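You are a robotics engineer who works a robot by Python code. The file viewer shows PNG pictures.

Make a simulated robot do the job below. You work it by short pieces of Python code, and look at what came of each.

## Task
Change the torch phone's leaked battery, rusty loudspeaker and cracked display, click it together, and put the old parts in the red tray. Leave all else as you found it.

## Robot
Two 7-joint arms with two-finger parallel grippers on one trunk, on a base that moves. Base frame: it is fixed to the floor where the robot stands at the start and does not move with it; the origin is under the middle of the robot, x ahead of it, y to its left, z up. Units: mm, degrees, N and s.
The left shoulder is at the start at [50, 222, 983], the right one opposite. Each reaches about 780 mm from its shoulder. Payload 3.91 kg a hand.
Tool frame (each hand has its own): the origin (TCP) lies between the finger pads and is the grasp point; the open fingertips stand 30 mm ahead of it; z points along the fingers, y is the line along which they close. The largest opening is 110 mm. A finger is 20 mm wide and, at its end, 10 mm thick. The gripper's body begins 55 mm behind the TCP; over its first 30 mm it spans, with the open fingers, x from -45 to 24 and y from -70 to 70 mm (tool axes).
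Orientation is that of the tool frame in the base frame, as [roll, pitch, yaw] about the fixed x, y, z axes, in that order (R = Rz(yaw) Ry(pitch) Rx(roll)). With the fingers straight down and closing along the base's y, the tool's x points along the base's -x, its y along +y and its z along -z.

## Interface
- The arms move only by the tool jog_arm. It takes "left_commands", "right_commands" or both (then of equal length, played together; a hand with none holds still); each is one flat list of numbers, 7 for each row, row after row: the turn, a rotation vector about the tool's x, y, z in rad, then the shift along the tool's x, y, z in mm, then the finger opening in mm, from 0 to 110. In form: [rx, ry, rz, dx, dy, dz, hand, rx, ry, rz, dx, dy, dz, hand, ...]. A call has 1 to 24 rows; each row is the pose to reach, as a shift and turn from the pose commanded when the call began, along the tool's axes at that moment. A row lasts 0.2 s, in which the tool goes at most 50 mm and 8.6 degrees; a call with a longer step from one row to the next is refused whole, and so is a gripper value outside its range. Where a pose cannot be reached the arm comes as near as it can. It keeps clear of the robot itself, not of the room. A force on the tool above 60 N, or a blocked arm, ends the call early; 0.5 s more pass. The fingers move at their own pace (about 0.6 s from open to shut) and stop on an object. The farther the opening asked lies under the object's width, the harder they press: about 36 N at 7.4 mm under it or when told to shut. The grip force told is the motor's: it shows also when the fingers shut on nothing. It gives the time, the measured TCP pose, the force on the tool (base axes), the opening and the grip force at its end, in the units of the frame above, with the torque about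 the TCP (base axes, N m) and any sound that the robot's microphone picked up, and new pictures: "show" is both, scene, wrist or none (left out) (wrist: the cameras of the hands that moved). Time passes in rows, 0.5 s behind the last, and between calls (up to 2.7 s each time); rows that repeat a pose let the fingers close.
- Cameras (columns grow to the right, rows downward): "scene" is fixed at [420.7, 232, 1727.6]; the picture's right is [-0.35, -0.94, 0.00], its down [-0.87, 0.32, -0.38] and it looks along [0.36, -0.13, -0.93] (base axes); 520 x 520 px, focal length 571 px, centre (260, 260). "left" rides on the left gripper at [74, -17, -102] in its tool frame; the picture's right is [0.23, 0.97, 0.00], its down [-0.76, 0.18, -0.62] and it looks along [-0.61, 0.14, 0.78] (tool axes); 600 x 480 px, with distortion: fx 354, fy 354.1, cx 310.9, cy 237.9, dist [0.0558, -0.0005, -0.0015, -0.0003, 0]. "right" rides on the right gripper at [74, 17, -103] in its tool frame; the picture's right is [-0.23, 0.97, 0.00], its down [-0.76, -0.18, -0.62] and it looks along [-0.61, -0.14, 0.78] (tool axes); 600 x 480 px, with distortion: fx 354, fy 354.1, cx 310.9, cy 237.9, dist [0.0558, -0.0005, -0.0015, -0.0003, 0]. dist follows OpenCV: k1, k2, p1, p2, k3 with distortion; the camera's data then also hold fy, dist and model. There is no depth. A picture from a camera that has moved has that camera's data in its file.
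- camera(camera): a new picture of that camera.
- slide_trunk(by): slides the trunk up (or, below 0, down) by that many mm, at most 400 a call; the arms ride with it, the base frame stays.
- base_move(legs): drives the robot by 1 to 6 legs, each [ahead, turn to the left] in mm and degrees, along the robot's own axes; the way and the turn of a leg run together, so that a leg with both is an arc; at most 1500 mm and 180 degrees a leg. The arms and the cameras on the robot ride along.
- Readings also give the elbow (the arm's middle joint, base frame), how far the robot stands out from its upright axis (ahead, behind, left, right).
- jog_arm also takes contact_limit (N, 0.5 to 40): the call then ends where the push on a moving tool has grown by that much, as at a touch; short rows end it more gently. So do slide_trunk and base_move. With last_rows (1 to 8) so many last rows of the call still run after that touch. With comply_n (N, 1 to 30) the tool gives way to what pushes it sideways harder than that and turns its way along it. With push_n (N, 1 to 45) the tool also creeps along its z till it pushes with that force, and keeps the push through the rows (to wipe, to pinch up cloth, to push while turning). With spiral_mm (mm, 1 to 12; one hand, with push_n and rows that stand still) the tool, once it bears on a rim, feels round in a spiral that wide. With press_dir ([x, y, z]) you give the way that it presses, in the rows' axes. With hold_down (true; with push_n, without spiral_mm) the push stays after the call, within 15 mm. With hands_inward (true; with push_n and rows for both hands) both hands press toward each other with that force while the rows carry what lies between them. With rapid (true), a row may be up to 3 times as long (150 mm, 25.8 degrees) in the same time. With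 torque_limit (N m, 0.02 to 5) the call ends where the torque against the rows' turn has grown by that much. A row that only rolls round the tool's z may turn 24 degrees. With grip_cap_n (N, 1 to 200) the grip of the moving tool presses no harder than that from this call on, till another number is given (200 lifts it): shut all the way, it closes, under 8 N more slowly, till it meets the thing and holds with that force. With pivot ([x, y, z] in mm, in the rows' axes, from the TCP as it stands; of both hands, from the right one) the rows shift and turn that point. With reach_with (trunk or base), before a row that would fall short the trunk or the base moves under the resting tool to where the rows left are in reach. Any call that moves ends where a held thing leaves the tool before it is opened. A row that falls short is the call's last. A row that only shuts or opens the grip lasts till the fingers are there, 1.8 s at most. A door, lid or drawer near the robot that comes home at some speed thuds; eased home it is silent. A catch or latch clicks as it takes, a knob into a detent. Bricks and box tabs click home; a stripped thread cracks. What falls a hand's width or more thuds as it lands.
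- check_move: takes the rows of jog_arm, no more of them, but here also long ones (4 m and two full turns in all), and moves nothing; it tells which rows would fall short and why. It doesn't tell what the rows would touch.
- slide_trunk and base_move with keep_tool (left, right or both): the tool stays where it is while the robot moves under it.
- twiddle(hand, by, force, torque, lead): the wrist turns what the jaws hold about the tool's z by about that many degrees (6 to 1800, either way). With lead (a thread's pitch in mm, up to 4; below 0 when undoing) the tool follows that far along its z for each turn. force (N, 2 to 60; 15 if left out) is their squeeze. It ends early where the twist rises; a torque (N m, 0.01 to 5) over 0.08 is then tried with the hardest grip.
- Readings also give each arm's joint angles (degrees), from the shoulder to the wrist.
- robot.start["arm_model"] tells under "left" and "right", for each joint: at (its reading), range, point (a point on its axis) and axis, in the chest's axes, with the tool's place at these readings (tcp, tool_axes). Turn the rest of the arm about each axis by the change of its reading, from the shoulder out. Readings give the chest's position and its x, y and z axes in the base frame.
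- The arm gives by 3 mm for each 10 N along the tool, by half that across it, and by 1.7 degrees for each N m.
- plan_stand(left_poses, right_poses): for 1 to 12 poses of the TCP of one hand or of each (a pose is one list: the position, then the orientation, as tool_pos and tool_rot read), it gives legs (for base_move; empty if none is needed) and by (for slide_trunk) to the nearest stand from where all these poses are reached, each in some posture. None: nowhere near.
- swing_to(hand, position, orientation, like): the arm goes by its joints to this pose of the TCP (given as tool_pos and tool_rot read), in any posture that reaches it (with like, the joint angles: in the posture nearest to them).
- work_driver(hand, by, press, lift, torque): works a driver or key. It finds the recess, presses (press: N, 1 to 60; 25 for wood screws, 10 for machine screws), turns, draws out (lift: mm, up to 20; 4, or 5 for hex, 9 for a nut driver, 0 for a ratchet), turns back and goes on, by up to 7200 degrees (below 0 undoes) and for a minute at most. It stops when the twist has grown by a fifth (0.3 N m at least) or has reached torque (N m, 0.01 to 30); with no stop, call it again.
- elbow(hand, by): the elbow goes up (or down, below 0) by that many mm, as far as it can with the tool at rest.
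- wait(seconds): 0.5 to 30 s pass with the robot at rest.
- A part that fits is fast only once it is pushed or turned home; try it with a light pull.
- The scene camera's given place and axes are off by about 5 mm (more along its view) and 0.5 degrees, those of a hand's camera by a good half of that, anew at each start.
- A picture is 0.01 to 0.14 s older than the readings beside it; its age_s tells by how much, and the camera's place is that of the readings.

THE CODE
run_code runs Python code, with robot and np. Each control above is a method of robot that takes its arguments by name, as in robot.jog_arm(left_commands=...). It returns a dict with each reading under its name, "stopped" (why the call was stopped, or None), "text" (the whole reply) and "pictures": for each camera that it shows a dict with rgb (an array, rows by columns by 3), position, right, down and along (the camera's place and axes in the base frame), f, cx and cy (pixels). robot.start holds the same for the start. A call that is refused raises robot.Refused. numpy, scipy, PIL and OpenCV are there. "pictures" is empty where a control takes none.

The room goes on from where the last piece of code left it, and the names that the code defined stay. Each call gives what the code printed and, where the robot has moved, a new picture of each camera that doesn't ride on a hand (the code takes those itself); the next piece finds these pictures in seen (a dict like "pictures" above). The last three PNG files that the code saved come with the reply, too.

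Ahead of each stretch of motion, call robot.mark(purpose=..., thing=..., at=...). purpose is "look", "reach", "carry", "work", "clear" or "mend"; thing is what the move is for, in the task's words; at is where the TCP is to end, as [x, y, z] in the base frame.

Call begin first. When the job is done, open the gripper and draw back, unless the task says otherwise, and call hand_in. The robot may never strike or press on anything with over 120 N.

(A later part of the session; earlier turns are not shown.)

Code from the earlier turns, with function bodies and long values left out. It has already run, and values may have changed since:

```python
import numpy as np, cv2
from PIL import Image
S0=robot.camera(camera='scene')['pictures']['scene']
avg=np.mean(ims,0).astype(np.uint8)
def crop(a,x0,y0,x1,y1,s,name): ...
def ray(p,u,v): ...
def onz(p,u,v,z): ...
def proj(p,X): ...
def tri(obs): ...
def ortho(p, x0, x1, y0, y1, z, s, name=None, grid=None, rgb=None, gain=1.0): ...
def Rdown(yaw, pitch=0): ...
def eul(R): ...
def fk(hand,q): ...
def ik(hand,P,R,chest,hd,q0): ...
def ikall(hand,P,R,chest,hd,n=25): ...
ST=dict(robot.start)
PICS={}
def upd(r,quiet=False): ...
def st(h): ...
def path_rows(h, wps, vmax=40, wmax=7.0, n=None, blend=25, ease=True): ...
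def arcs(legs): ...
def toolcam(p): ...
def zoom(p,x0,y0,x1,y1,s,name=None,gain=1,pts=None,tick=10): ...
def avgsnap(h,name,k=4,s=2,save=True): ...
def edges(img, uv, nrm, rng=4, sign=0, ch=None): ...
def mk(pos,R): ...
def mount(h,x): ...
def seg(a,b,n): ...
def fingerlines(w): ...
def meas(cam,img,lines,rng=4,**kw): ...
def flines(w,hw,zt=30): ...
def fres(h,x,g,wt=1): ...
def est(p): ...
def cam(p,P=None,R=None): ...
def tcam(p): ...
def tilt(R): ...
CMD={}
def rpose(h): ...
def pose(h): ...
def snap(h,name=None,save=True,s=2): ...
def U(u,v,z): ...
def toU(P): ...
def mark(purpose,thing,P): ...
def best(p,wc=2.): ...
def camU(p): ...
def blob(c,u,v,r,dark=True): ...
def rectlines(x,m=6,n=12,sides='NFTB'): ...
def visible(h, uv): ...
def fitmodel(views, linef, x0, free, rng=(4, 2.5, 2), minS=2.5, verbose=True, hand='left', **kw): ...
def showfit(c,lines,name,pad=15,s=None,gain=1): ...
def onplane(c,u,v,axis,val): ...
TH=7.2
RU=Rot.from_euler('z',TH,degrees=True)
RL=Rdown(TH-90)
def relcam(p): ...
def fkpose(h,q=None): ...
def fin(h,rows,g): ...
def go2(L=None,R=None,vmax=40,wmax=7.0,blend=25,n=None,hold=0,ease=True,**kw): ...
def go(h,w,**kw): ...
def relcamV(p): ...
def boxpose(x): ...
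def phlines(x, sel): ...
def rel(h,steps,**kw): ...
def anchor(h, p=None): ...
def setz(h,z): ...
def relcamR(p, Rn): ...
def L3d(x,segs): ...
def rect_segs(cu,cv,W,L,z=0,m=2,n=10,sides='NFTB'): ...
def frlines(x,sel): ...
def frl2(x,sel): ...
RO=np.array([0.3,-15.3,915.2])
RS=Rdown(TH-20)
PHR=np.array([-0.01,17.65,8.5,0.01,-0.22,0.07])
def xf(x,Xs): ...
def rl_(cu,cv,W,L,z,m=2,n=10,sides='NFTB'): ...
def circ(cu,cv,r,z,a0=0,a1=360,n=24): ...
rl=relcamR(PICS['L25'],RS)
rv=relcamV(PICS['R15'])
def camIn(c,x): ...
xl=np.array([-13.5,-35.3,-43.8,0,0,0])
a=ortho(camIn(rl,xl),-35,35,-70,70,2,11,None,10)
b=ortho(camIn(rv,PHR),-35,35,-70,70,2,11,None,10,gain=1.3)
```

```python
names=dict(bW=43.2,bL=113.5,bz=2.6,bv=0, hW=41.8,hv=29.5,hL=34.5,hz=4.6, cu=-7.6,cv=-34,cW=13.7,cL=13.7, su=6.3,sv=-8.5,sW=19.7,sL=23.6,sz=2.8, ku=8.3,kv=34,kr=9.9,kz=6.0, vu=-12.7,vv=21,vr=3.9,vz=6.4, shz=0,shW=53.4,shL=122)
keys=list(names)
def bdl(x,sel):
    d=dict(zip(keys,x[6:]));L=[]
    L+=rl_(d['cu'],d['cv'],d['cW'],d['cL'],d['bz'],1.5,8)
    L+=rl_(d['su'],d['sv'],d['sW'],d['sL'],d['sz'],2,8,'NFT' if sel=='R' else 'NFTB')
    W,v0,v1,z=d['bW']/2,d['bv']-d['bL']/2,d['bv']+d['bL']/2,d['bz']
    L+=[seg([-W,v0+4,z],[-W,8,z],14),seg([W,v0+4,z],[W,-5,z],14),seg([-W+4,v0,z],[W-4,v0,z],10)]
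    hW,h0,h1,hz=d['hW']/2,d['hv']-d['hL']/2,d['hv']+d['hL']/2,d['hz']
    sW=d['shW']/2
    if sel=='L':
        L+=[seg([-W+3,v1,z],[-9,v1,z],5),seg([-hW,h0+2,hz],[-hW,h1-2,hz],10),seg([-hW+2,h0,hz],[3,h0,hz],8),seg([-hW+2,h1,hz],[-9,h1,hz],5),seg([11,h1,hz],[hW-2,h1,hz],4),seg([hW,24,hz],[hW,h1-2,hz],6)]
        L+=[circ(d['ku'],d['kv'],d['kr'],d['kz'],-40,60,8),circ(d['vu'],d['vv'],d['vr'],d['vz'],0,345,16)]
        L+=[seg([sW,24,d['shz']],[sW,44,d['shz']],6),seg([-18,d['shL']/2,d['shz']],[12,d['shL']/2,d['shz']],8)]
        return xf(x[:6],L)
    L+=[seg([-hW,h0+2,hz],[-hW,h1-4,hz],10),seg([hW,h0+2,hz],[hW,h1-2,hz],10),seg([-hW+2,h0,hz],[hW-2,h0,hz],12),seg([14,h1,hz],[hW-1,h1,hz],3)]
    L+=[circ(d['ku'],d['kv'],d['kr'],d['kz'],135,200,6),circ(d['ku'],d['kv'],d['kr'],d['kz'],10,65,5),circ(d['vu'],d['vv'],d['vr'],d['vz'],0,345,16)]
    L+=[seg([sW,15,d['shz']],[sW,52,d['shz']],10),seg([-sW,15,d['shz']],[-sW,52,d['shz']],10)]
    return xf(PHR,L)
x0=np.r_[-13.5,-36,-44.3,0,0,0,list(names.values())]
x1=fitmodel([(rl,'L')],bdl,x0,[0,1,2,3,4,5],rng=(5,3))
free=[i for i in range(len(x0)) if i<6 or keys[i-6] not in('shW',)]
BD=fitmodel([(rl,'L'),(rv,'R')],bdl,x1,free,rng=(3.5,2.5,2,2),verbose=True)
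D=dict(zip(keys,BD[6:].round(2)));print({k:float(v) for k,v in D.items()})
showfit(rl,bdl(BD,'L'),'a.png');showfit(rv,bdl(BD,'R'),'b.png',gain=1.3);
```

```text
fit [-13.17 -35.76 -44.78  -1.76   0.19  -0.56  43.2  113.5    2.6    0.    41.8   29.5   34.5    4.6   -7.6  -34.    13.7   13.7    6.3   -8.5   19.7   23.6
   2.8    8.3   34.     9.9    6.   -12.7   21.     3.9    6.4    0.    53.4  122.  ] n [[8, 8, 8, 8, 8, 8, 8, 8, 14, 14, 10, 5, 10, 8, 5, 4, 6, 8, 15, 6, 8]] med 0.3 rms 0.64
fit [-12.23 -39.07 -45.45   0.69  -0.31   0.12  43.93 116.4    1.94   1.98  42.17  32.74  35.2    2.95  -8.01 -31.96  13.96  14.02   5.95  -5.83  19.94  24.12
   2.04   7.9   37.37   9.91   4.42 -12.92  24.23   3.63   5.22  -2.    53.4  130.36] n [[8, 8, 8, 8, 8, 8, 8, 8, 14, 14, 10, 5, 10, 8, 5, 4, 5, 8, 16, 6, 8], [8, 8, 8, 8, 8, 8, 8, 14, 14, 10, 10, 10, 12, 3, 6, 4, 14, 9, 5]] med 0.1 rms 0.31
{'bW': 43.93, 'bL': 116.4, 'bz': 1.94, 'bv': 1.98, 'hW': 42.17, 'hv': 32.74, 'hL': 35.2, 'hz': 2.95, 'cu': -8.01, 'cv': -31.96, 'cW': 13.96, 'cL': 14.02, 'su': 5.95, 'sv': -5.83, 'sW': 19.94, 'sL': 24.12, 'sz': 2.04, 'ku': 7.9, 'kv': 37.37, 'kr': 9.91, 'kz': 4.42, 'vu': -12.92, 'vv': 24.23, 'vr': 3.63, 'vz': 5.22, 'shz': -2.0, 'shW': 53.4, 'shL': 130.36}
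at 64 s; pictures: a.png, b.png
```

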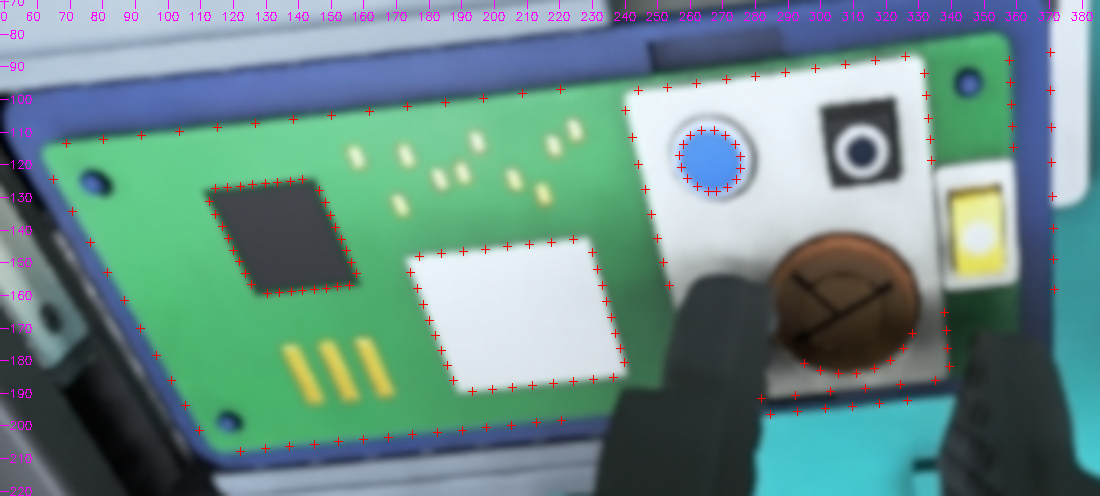

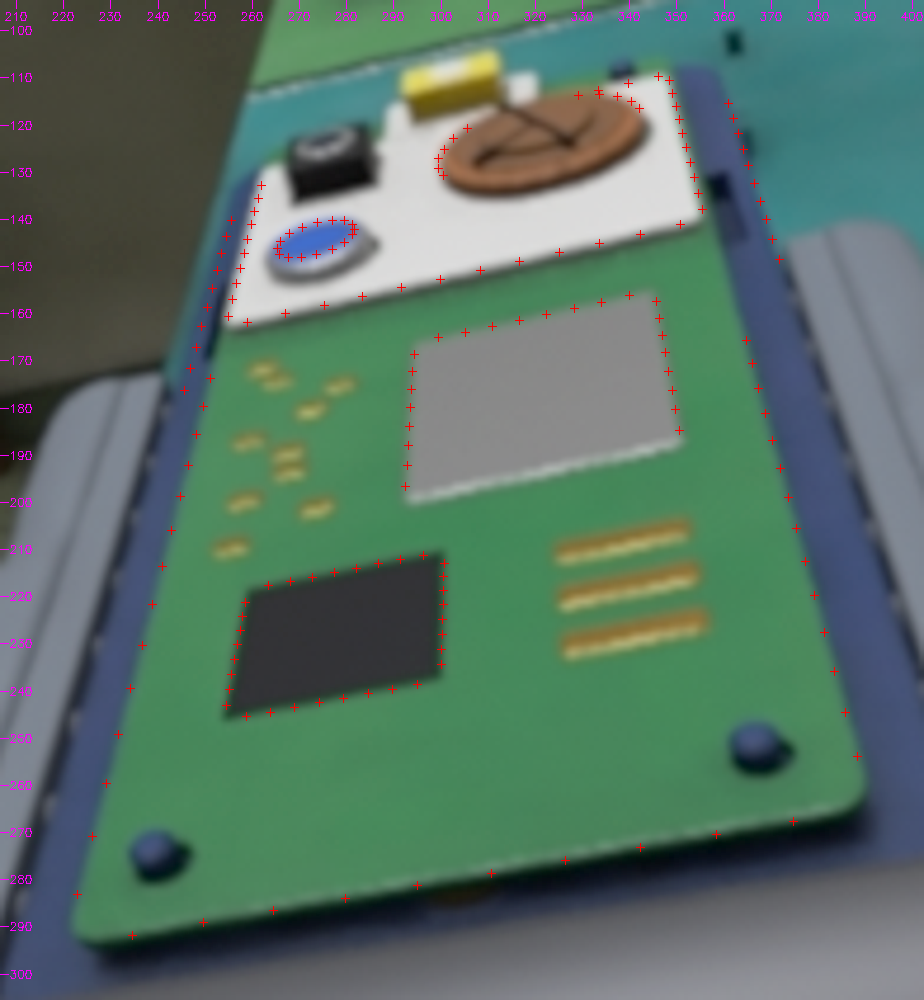

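```python
rv16=relcamV(PICS['R16']);rv=relcamV(PICS['R15'])
ML=RU.inv()*RS
def bdl2(x,sel):
    global PHR
    PHR=x[-6:].copy()
    if sel in'LR': return bdl(x[:-6],sel)
    Rl,tl=boxpose(x);Rp,tp=boxpose(PHR)
    if sel=='f':   # left far fingertip seen from the right hand
        Ls=[seg([7,11.95,30],[-8,11.95,30],6)[3:],seg([-9.5,11.95,27],[-9.5,11.95,10],6)]
        return [Rp.apply(Rl.inv().apply(ML.apply(X)-tl))+tp for X in Ls]
    if sel=='g':   # right near fingertip seen from the left hand
        Ls=[seg([-27.5,30,9.5],[-32,30,9.5],4)]
        return [Rl.apply(Rp.inv().apply(X-tp))+tl for X in Ls]
x1=np.r_[-12.8,-37.3,-44.6,0,-0.3,0,BD[6:],-0.01,17.65,8.5,0.01,-0.22,0.07]
ix={k:6+i for i,k in enumerate(keys)}
for k,v in dict(bv=0,bL=114.5,shz=-.7,shL=125.3,hv=30.5,kv=35,vv=22.3,bz=2.7,hz=3.8,kz=5.2,vz=6,sz=2.8,cv=-33,sv=-7.3).items(): x1[ix[k]]=v
x1=fitmodel([(rl,'L')],bdl2,x1,[0,1,2,3,4,5],rng=(5,3),verbose=False)
n=len(x1)
free=[i for i in range(n-6) if i<6 or keys[i-6] not in('shW','bv')]+[n-3,n-1,n-6]
BD=fitmodel([(rl,'L'),(rv,'R')],bdl2,x1,free,rng=(3.5,2.5,2,2),verbose=False)
print(BD[:6],BD[-6:],{k:float(round(BD[ix[k]],2)) for k in keys})
a=zoom(rv16,270,50,380,135,8,None,gain=1.5,pts=np.vstack([proj(rv16,X) for X in bdl2(BD,'f')]))
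b=zoom(rl,190,15,300,100,8,None,pts=np.vstack([proj(rl,X) for X in bdl2(BD,'g')]))
Image.fromarray(np.vstack([a,b])).save('a.png')
print([o[3] for o in meas(rv16,rv16['f32'],bdl2(BD,'f'),3)],[o[3] for o in meas(rl,rl['f32'],bdl2(BD,'g'),3)])
```

```text
[-13.22 -36.28 -44.24   0.51  -0.01   0.03] [ 0.15 17.65  8.5   0.19 -0.22  0.29] {'bW': 43.23, 'bL': 114.35, 'bz': 3.06, 'bv': 0.0, 'hW': 41.65, 'hv': 30.18, 'hL': 34.65, 'hz': 3.93, 'cu': -7.9, 'cv': -33.36, 'cW': 13.73, 'cL': 13.74, 'su': 5.91, 'sv': -7.76, 'sW': 19.64, 'sL': 23.72, 'sz': 3.05, 'ku': 7.98, 'kv': 34.77, 'kr': 9.69, 'kz': 5.32, 'vu': -12.72, 'vv': 21.78, 'vr': 3.57, 'vz': 6.15, 'shz': -1.31, 'shW': 53.4, 'shL': 124.38}
[array([-0.87, -0.69, -0.57]), array([-1.09, -1.25, -1.44, -1.31, -1.4 , -1.28])] [array([-1.16, -1.17, -0.89,  0.46])]
at 64 s; pictures: a.png
```

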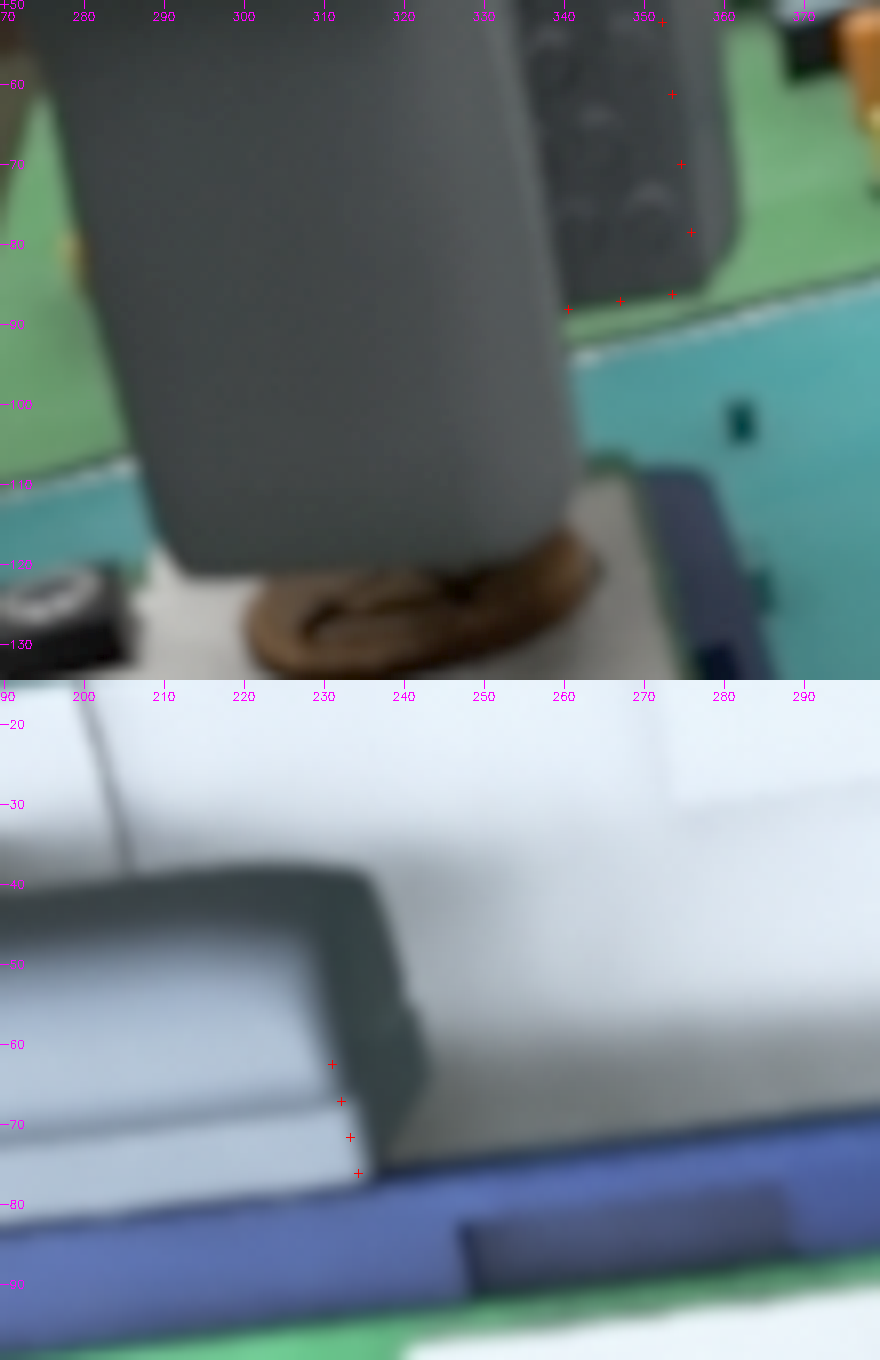

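```python
PHR=BD[-6:].copy();cl=camIn(rl,BD[:6]);cr=camIn(rv,PHR)
print(tri([(cl,78.6,126.8),(cr,239.2,274.0)]),tri([(cl,119.2,199.8),(cr,366.5,251.0)]),onplane(cr,338.3,108,1,52),onz(cl,345.3,95.6,4.4))
mark('reach','rusty loudspeaker',U(11.8,34.2,958))
r=rel('left',[(-.5,-1.5,-2,24),(-1,-3,-4.5,24),(-1,-3,-6.5,24),(-1,-3,-7.8,24),(-1,-3,-8.6,24),(-1,-3,-8.6,24)]);st('right')
best(avgsnap('left','L26',save=False),1);best(avgsnap('right','R17',save=False),1)
rl2=relcamR(PICS['L26'],RS);x=BD.copy();x[:3]+=[1,3,8.6]
x=fitmodel([(rl2,'L')],bdl2,x,[0,1,2,3,4,5],rng=(5,3,2),verbose=False);print(x[:6])
print('speaker top rel TCP',xf(x[:6],[np.array([7.98,34.77,5.32])]))
a=zoom(rl2,230,65,395,225,6);b=zoom(PICS['R17'],245,50,410,165,6,gain=1.5);Image.fromarray(np.vstack([a,b])).save('a.png')
```

```text
(array([-16.85, -51.81,   4.03]), [0.25, 0.25]) (array([ 16.6 , -51.91,   4.09]), [0.19, 0.19]) [16.74 52.    3.81] [-17.04  52.35   4.4 ]
t=65.1 stopped: None | left joints allow a turn about the tool's z of: [240.0, -140.0]
  left [682.1, 203.8, 959.5] [180.0, 0.2, 167.4] F [-0.4, 0.2, -0.3] T [-0.01, 0.0, -0.01] w 23.9 g 0.0 q [128.3, 30.4, -98.7, 113.2, 124.5, -87.9, 60.2]
  cmd [ 11.8  34.2 959.4] read [ 11.78  34.37 959.5 ] fk [ 13.24  35.09 959.78] drot [-0.07 -0.19  0.2 ] F_U [-0.37  0.25 -0.3 ] T_U [-0.01  0.   -0.01] elbow [ -55.  317. 1150.]
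  right [676.8, 152.7, 914.7] [0.9, -90.0, -83.7] F [1.3, -0.2, -0.2] T [-0.03, -0.04, 0.02] w 53.5 g 36.0 q [84.4, 51.2, -100.1, 129.8, 27.8, 13.7, -130.7]
[-10.88 -33.1  -36.95   0.55  -0.07   0.06]
speaker top rel TCP [array([ -2.94,   1.63, -31.29])]
at 65 s; pictures: scene, a.png
```

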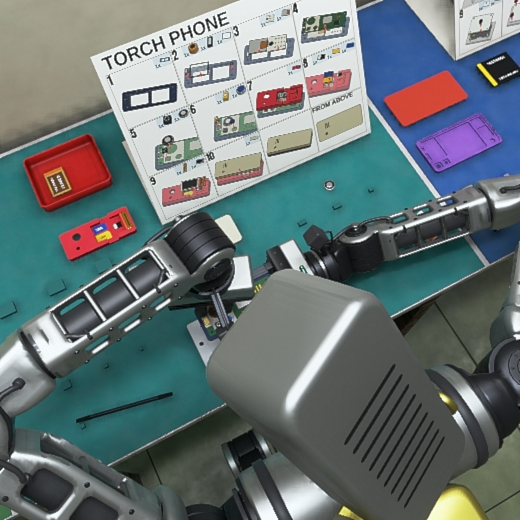

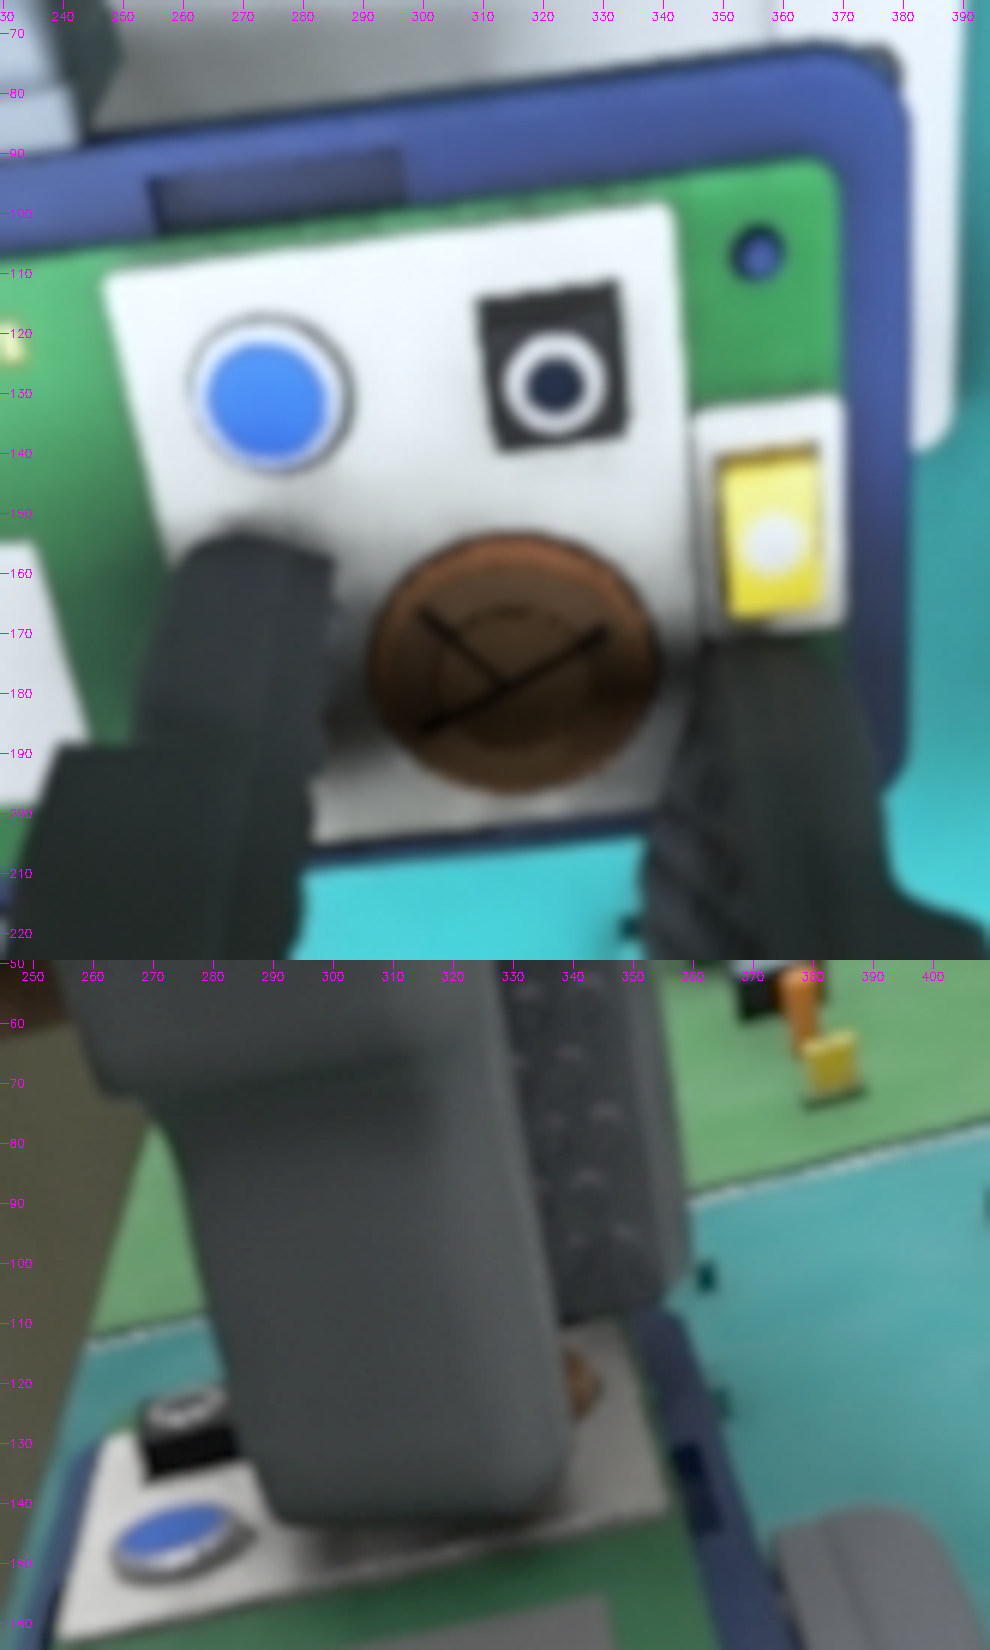

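```python
r=rel('left',[(1,-.1,-1.2,24),(1,-.1,-2.4,24),(1,-.1,-3.2,24),(1,-.1,-3.2,24),(1,-.1,-3.2,24),(1,-.1,-3.2,24)]);st('right')
best(avgsnap('left','L27',save=False),1);best(avgsnap('right','R18',save=False),1)
rl2=relcamR(PICS['L27'],RS);x[:3]+=[-1,0.1,2.7]
x=fitmodel([(rl2,'L')],bdl2,x,[0,1,2,3,4,5],rng=(5,3,2),verbose=False);print(x[:6])
print('speaker top rel TCP',xf(x[:6],[np.array([7.98,34.77,5.32])]))
a=zoom(rl2,230,65,395,225,6);b=zoom(PICS['R18'],245,50,410,165,6,gain=1.5);Image.fromarray(np.vstack([a,b])).save('a.png')
```

```text
t=66.4 stopped: None | left joints allow a turn about the tool's z of: [240.0, -140.0]
  left [682.4, 204.1, 958.8] [180.0, 0.1, 167.4] F [0.5, -0.1, 1.3] T [0.02, 0.02, -0.01] w 23.9 g 0.0 q [128.1, 30.2, -98.8, 113.2, 124.2, -87.7, 60.2]
  cmd [ 12.8  34.1 956.2] read [ 12.11  34.63 958.8 ] fk [ 13.94  34.2  958.07] drot [-0.03 -0.09  0.2 ] F_U [ 0.48 -0.16  1.3 ] T_U [ 0.02  0.02 -0.01] elbow [ -56.  316. 1145.]
  right [676.8, 152.8, 914.4] [-152.2, -89.9, 69.3] F [1.2, 0.0, -1.9] T [-0.11, -0.03, 0.02] w 53.5 g 36.3 q [84.7, 51.1, -100.3, 129.8, 27.8, 13.6, -130.5]
[-11.83 -32.48 -35.21   0.29  -0.07   0.07]
speaker top rel TCP [array([ -3.9 ,   2.27, -29.7 ])]
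at 66 s; pictures: scene, a.png
```

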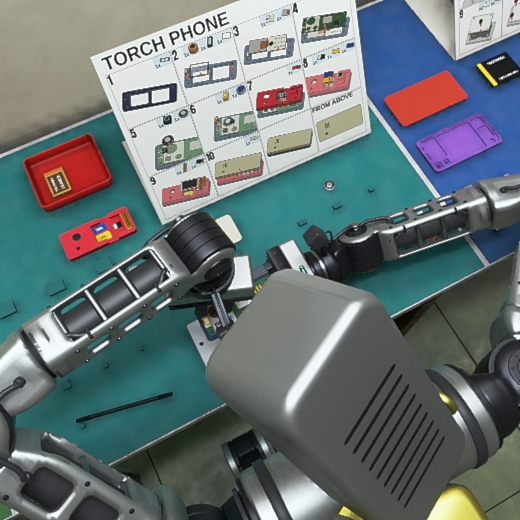

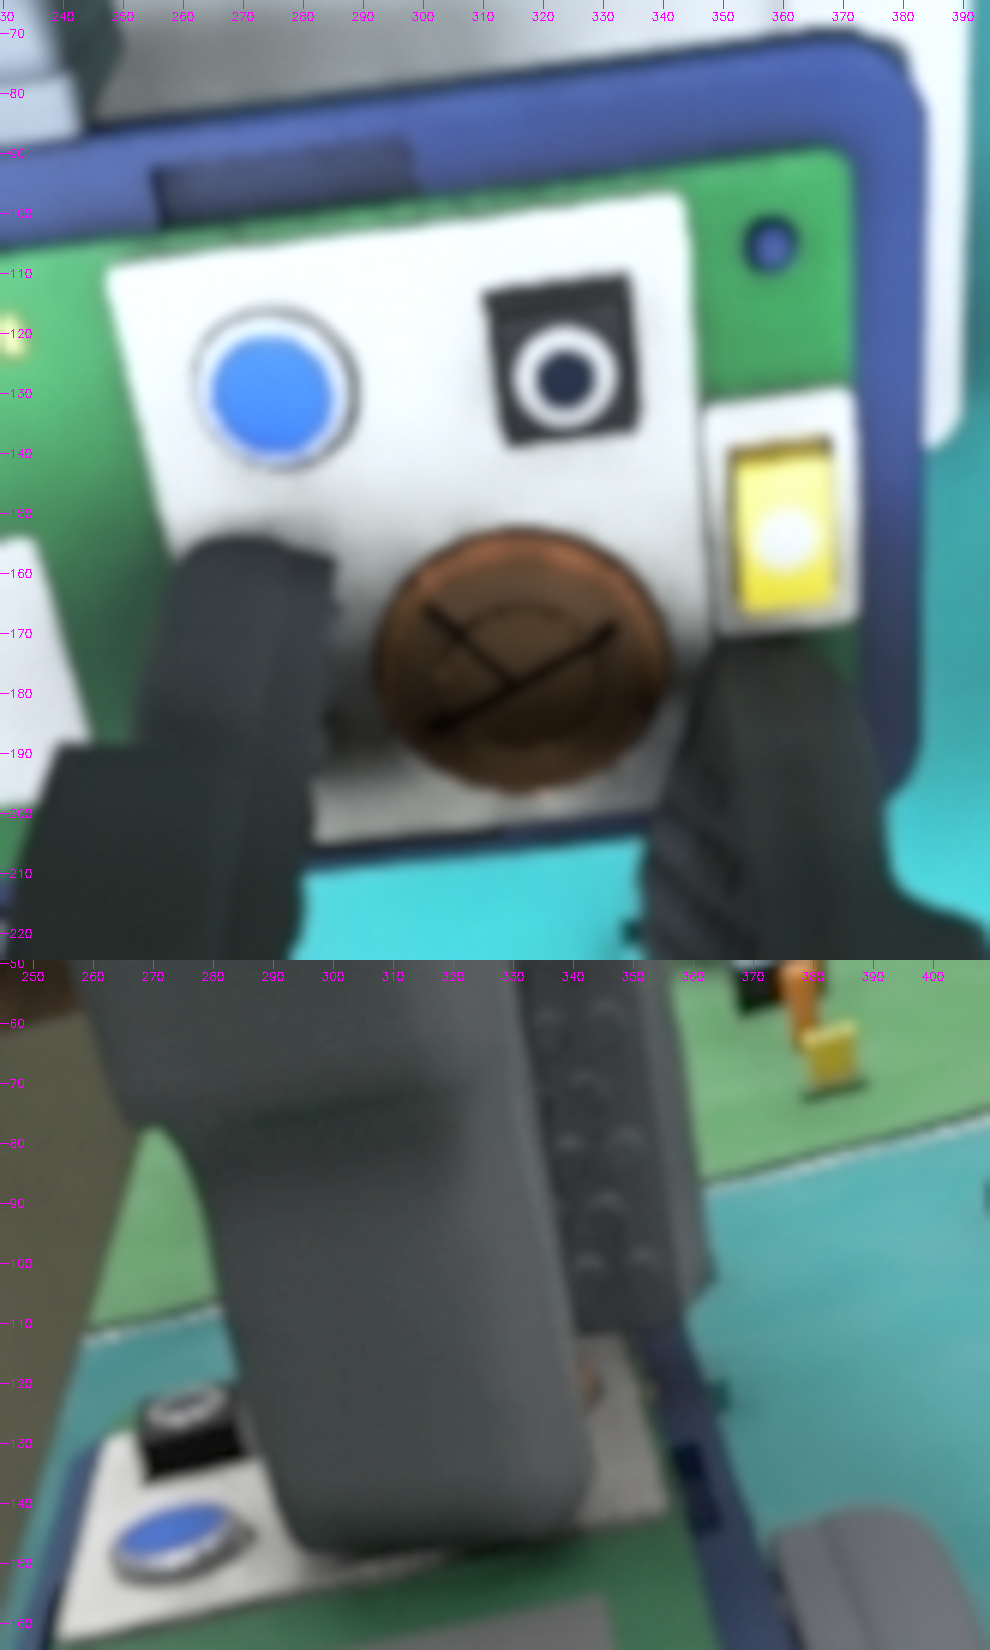

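```python
c18=camIn(relcamV(PICS['R18']),PHR)
Rl,tl=boxpose(x);Tp=Rl.inv().apply(-tl);print('TCP in phone frame',Tp)
d=np.array([np.sin(np.radians(20)),np.cos(np.radians(20)),0])
uv=np.array([[343.,111.5],[346,111.5]]);dd,s=edges(c18['f32'],uv,np.array([[0,1.],[0,1.]]),3);uv[:,1]+=dd
for u,v in uv:
    o,r_=ray(c18,u,v);t=((Tp+d*11.95)-o)@d/(r_@d);print(u,v,o+t*r_)
zoom(PICS['R18'],325,95,375,135,20,'a.png',gain=1.8);
```

```text
TCP in phone frame [11.91 32.65 35.03]
343.0 112.26763074100018 [18.4 43.   4.6]
346.0 112.13280295580626 [19.72 42.52  4.51]
at 66 s; pictures: a.png
```

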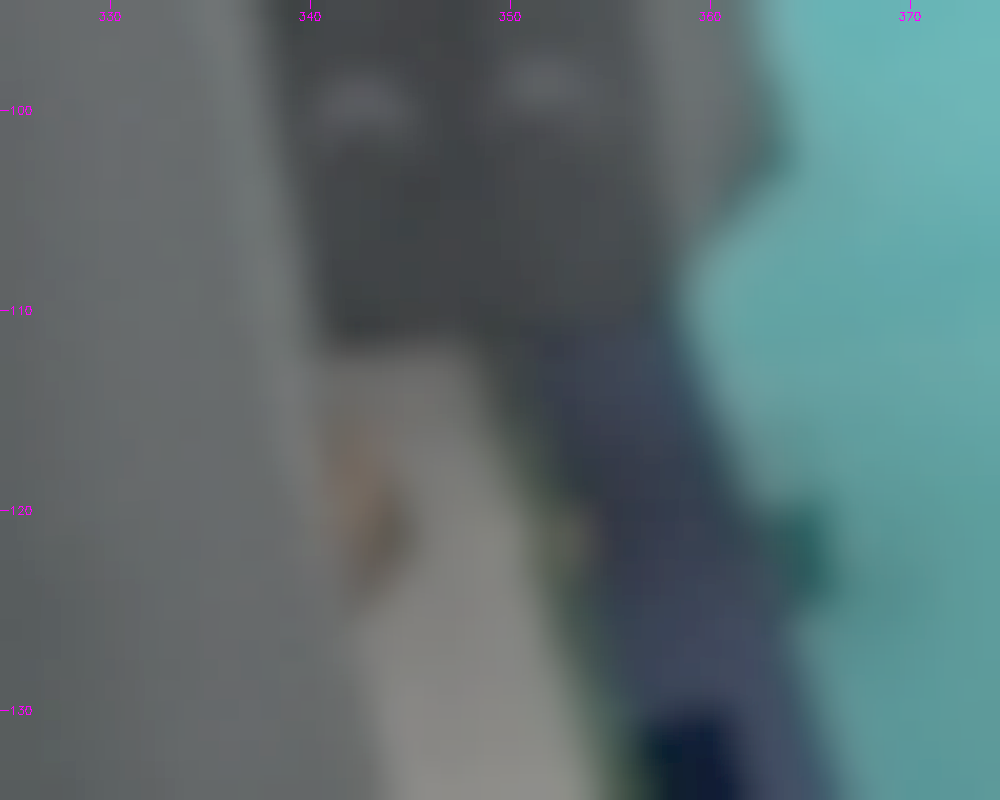

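```python
r=rel('left',[(0,.4,0.2,0),(0,.4,0.2,0),(0,.4,0.2,0)],grip_cap_n=8);st('right')
best(avgsnap('left','L28',save=False),1);best(avgsnap('right','R19',save=False),1)
a=zoom(PICS['L28'],230,65,395,225,6);b=zoom(PICS['R19'],245,50,410,165,6,gain=1.5);Image.fromarray(np.vstack([a,b])).save('a.png')
```

```text
t=67.6 stopped: None | left joints allow a turn about the tool's z of: [240.0, -140.0]
  left [683.5, 204.6, 957.3] [179.9, 0.2, 167.4] F [-0.4, -0.8, 1.5] T [0.04, -0.02, -0.01] w 19.0 g 9.9 q [128.0, 30.3, -98.8, 113.2, 124.1, -87.8, 60.1]
  cmd [ 12.8  34.5 956.4] read [ 13.27  34.98 957.3 ] fk [ 14.37  34.94 957.74] drot [ 0.03 -0.22  0.2 ] F_U [-0.5  -0.74  1.5 ] T_U [ 0.04 -0.02 -0.01] elbow [ -52.  318. 1148.]
  right [676.8, 152.9, 914.5] [-155.5, -89.9, 72.8] F [0.4, 1.0, -1.2] T [-0.12, -0.03, 0.02] w 53.5 g 36.3 q [84.7, 51.1, -100.3, 129.8, 27.8, 13.5, -130.5]
at 68 s; pictures: scene, a.png
```

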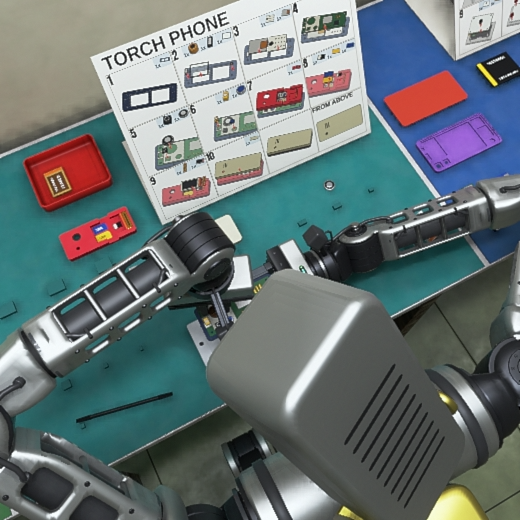

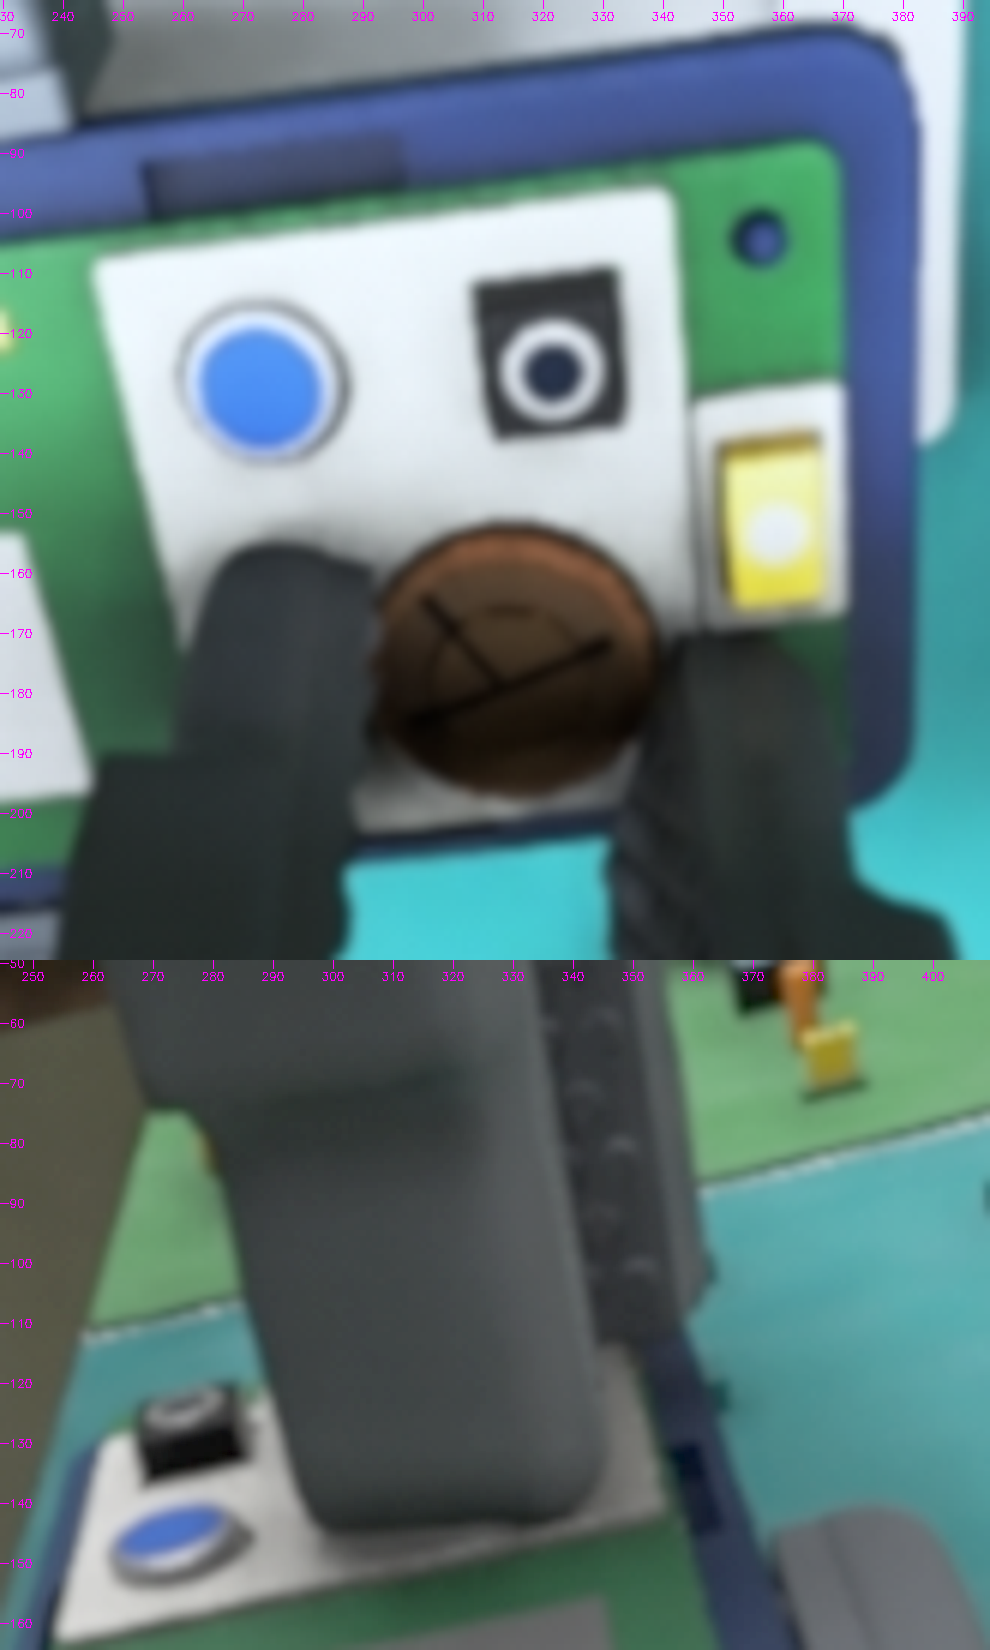

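```python
mark('work','rusty loudspeaker',U(12.8,34.5,968))
r=rel('left',[(0,0,z,0) for z in (1,2.5,4,6,8,10,12)],contact_limit=12);st('right')
best(avgsnap('left','L29'),1);best(avgsnap('right','R20',save=False),1)
zoom(PICS['R20'],235,50,400,175,7,'a.png',gain=1.5);
```

```text
t=69.5 stopped: None | left joints allow a turn about the tool's z of: [240.0, -140.0]
  left [682.8, 203.3, 969.9] [179.9, 0.2, 167.4] F [0.3, -0.5, 0.2] T [0.01, -0.03, -0.02] w 19.0 g 10.2 q [129.8, 30.1, -99.0, 111.9, 125.8, -88.6, 59.1]
  cmd [ 12.8  34.5 968.4] read [ 12.41  33.78 969.9 ] fk [ 14.63  35.28 969.16] drot [ 0.03 -0.22  0.2 ] F_U [ 0.23 -0.53  0.2 ] T_U [ 0.01 -0.03 -0.02] elbow [ -59.  317. 1156.]
  right [676.8, 152.7, 914.7] [1.9, -89.9, -84.6] F [0.1, -0.1, -0.2] T [-0.01, -0.02, 0.03] w 53.5 g 36.3 q [84.4, 51.2, -100.1, 129.8, 27.8, 13.7, -130.7]
at 70 s; pictures: scene, L29.png, a.png
```

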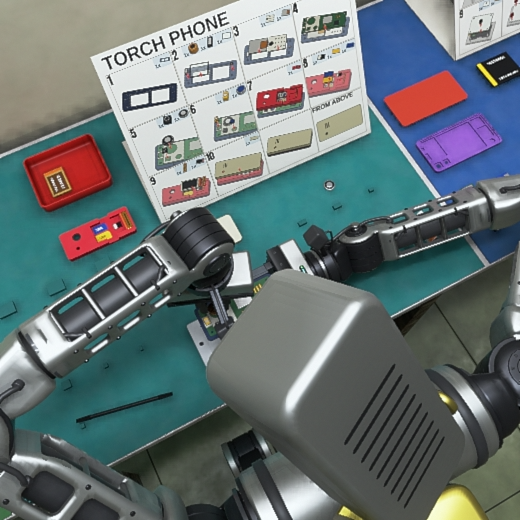

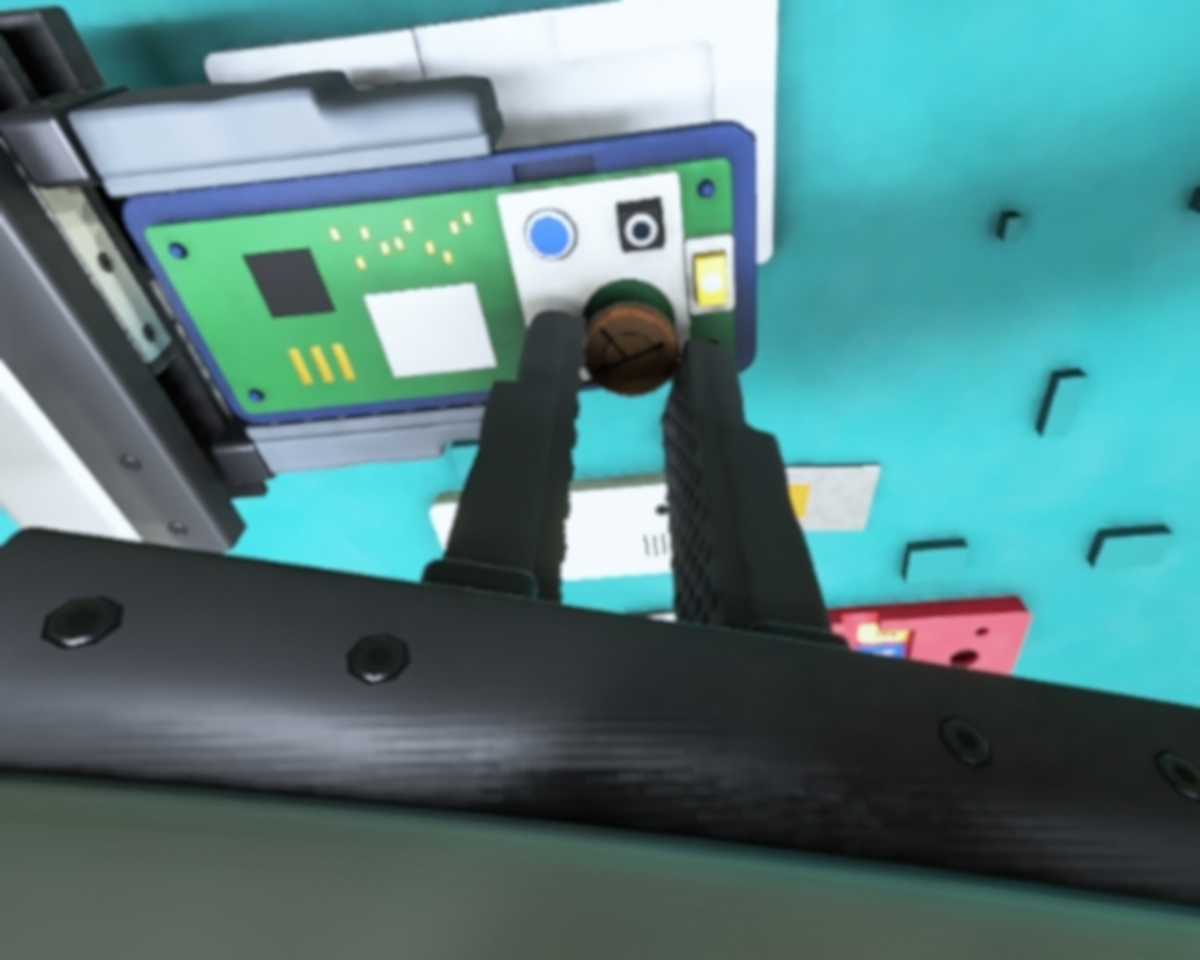

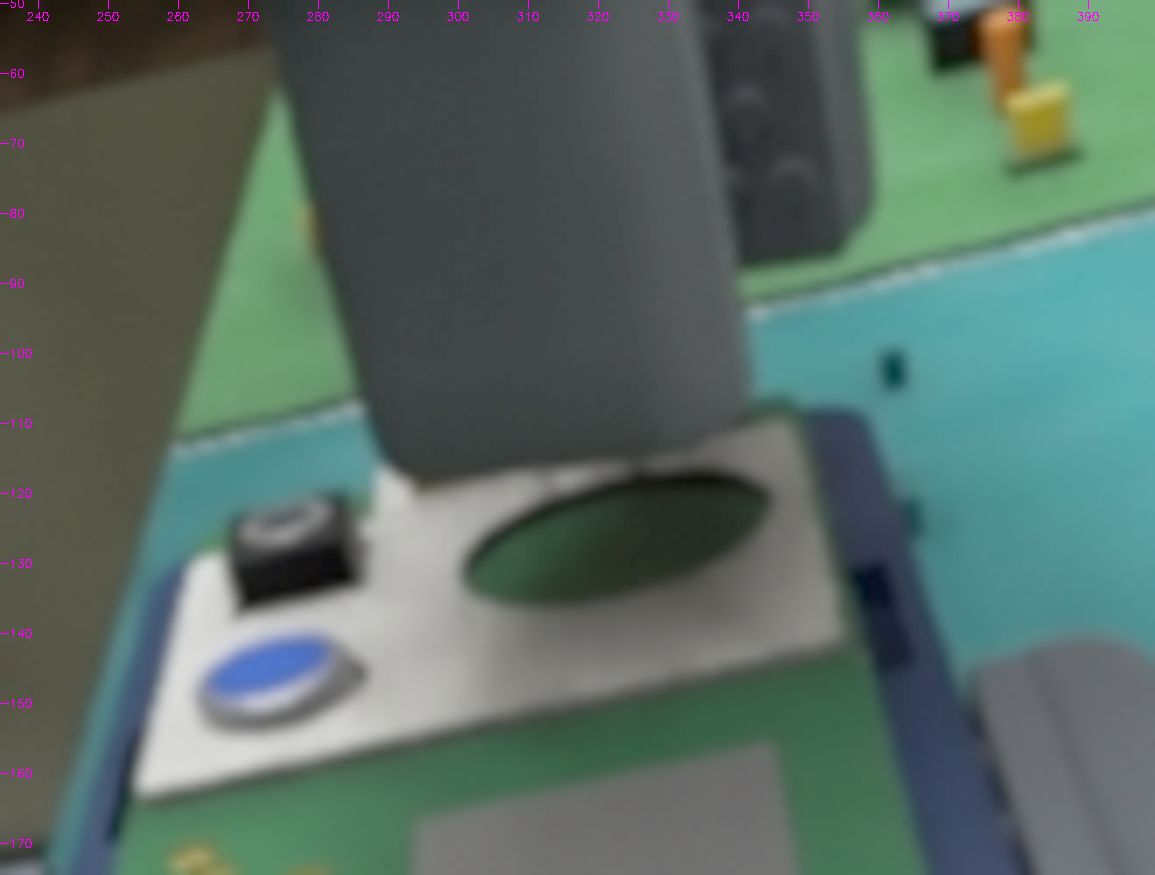

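```python
RT2=Rdown(TH,38)
mark('carry','rusty loudspeaker',U(406,140,862))
go('left',[(U(16,40,988),RS,0),(U(180,135,975),Rdown(TH-8,15),0),(U(370,142,920),RT2,0),(U(404,140,895),RT2,0),(U(406,140,862),RT2,0)],vmax=36,blend=14)
best(avgsnap('left','L30'),1);best(avgsnap('right','R21',save=False),1)
print(ST['left_gripper_width'])
```

```text
t=73.1 stopped: None | left joints allow a turn about the tool's z of: [200.0, -140.0]
  left [1060.1, 359.9, 861.9] [179.8, 37.9, -172.8] F [0.1, 0.3, -0.2] T [-0.01, 0.0, -0.03] w 19.0 g 9.7 q [99.4, 16.0, -109.4, 42.9, 89.1, -51.9, 32.4]
  cmd [406. 140. 862.] read [406.36 141.86 861.9 ] fk [407.72 142.06 861.36] drot [0.16 0.1  0.12] F_U [ 0.14  0.29 -0.2 ] T_U [-0.01  0.   -0.03] elbow [  17.  247. 1030.]
19.0
at 73 s; pictures: scene, L30.png
```

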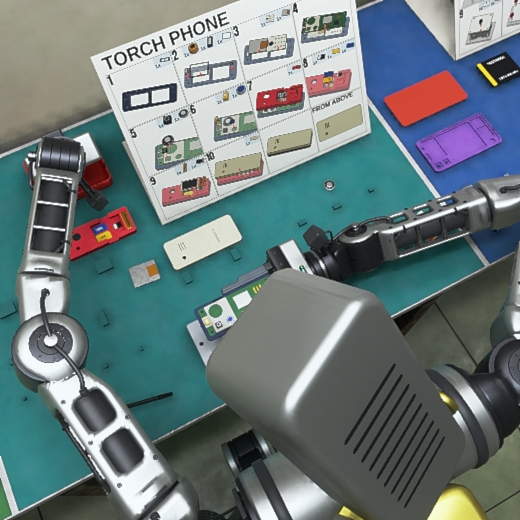

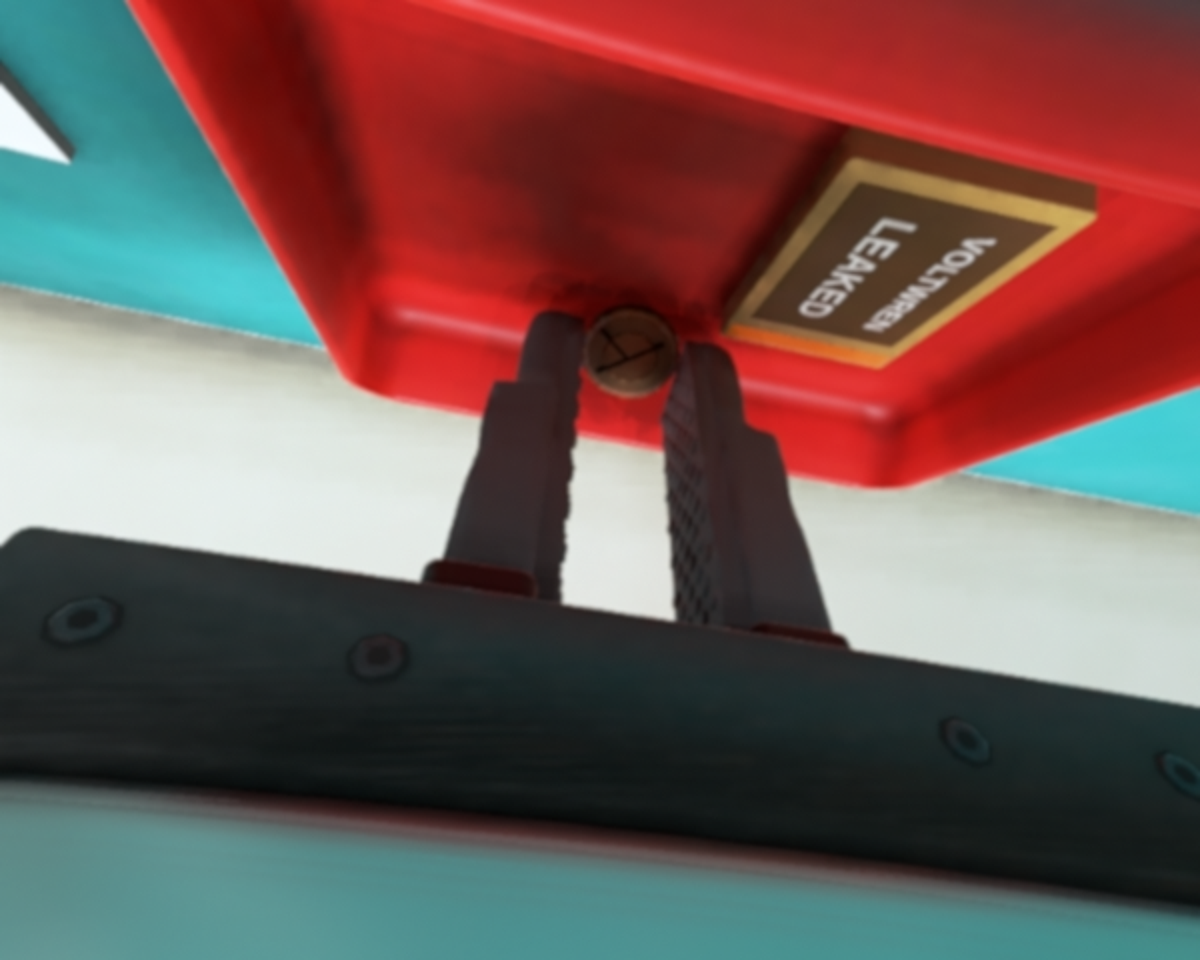

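```python
mark('clear','rusty loudspeaker',U(395,140,900))
rel('left',[(0,0,0,26)],grip_cap_n=25)
best(avgsnap('left','L31',save=False),1)
def camR(p):
    c=relcamV(p);c['position']=c['position']+RO;return c
cr=camR(PICS['R21']);c29=camU(PICS['L29'])
SU=dict(S0,position=toU(S0['position']),right=RU.inv().apply(S0['right']),down=RU.inv().apply(S0['down']),along=RU.inv().apply(S0['along']))
a=ortho(c29,80,220,70,310,828,5,None,10);b=ortho(SU,80,220,70,310,828,5,None,10,rgb=avg)
Image.fromarray(np.vstack([a,b])).save('a.png')
zoom(PICS['L31'],230,100,420,230,5,'b.png');
```

```text
t=73.7 stopped: None | left joints allow a turn about the tool's z of: [200.0, -140.0]
  left [1060.1, 360.0, 861.9] [179.8, 37.9, -172.8] F [0.7, 0.2, 0.2] T [0.01, -0.02, 0.0] w 26.0 g 0.1 q [99.4, 16.0, -109.4, 43.0, 89.1, -51.9, 32.5]
  cmd [406. 140. 862.] read [406.37 141.96 861.9 ] fk [407.47 141.44 861.21] drot [0.16 0.1  0.12] F_U [0.72 0.11 0.2 ] T_U [ 0.01 -0.02  0.  ] elbow [  17.  247. 1030.]
at 74 s; pictures: scene, a.png, b.png
```

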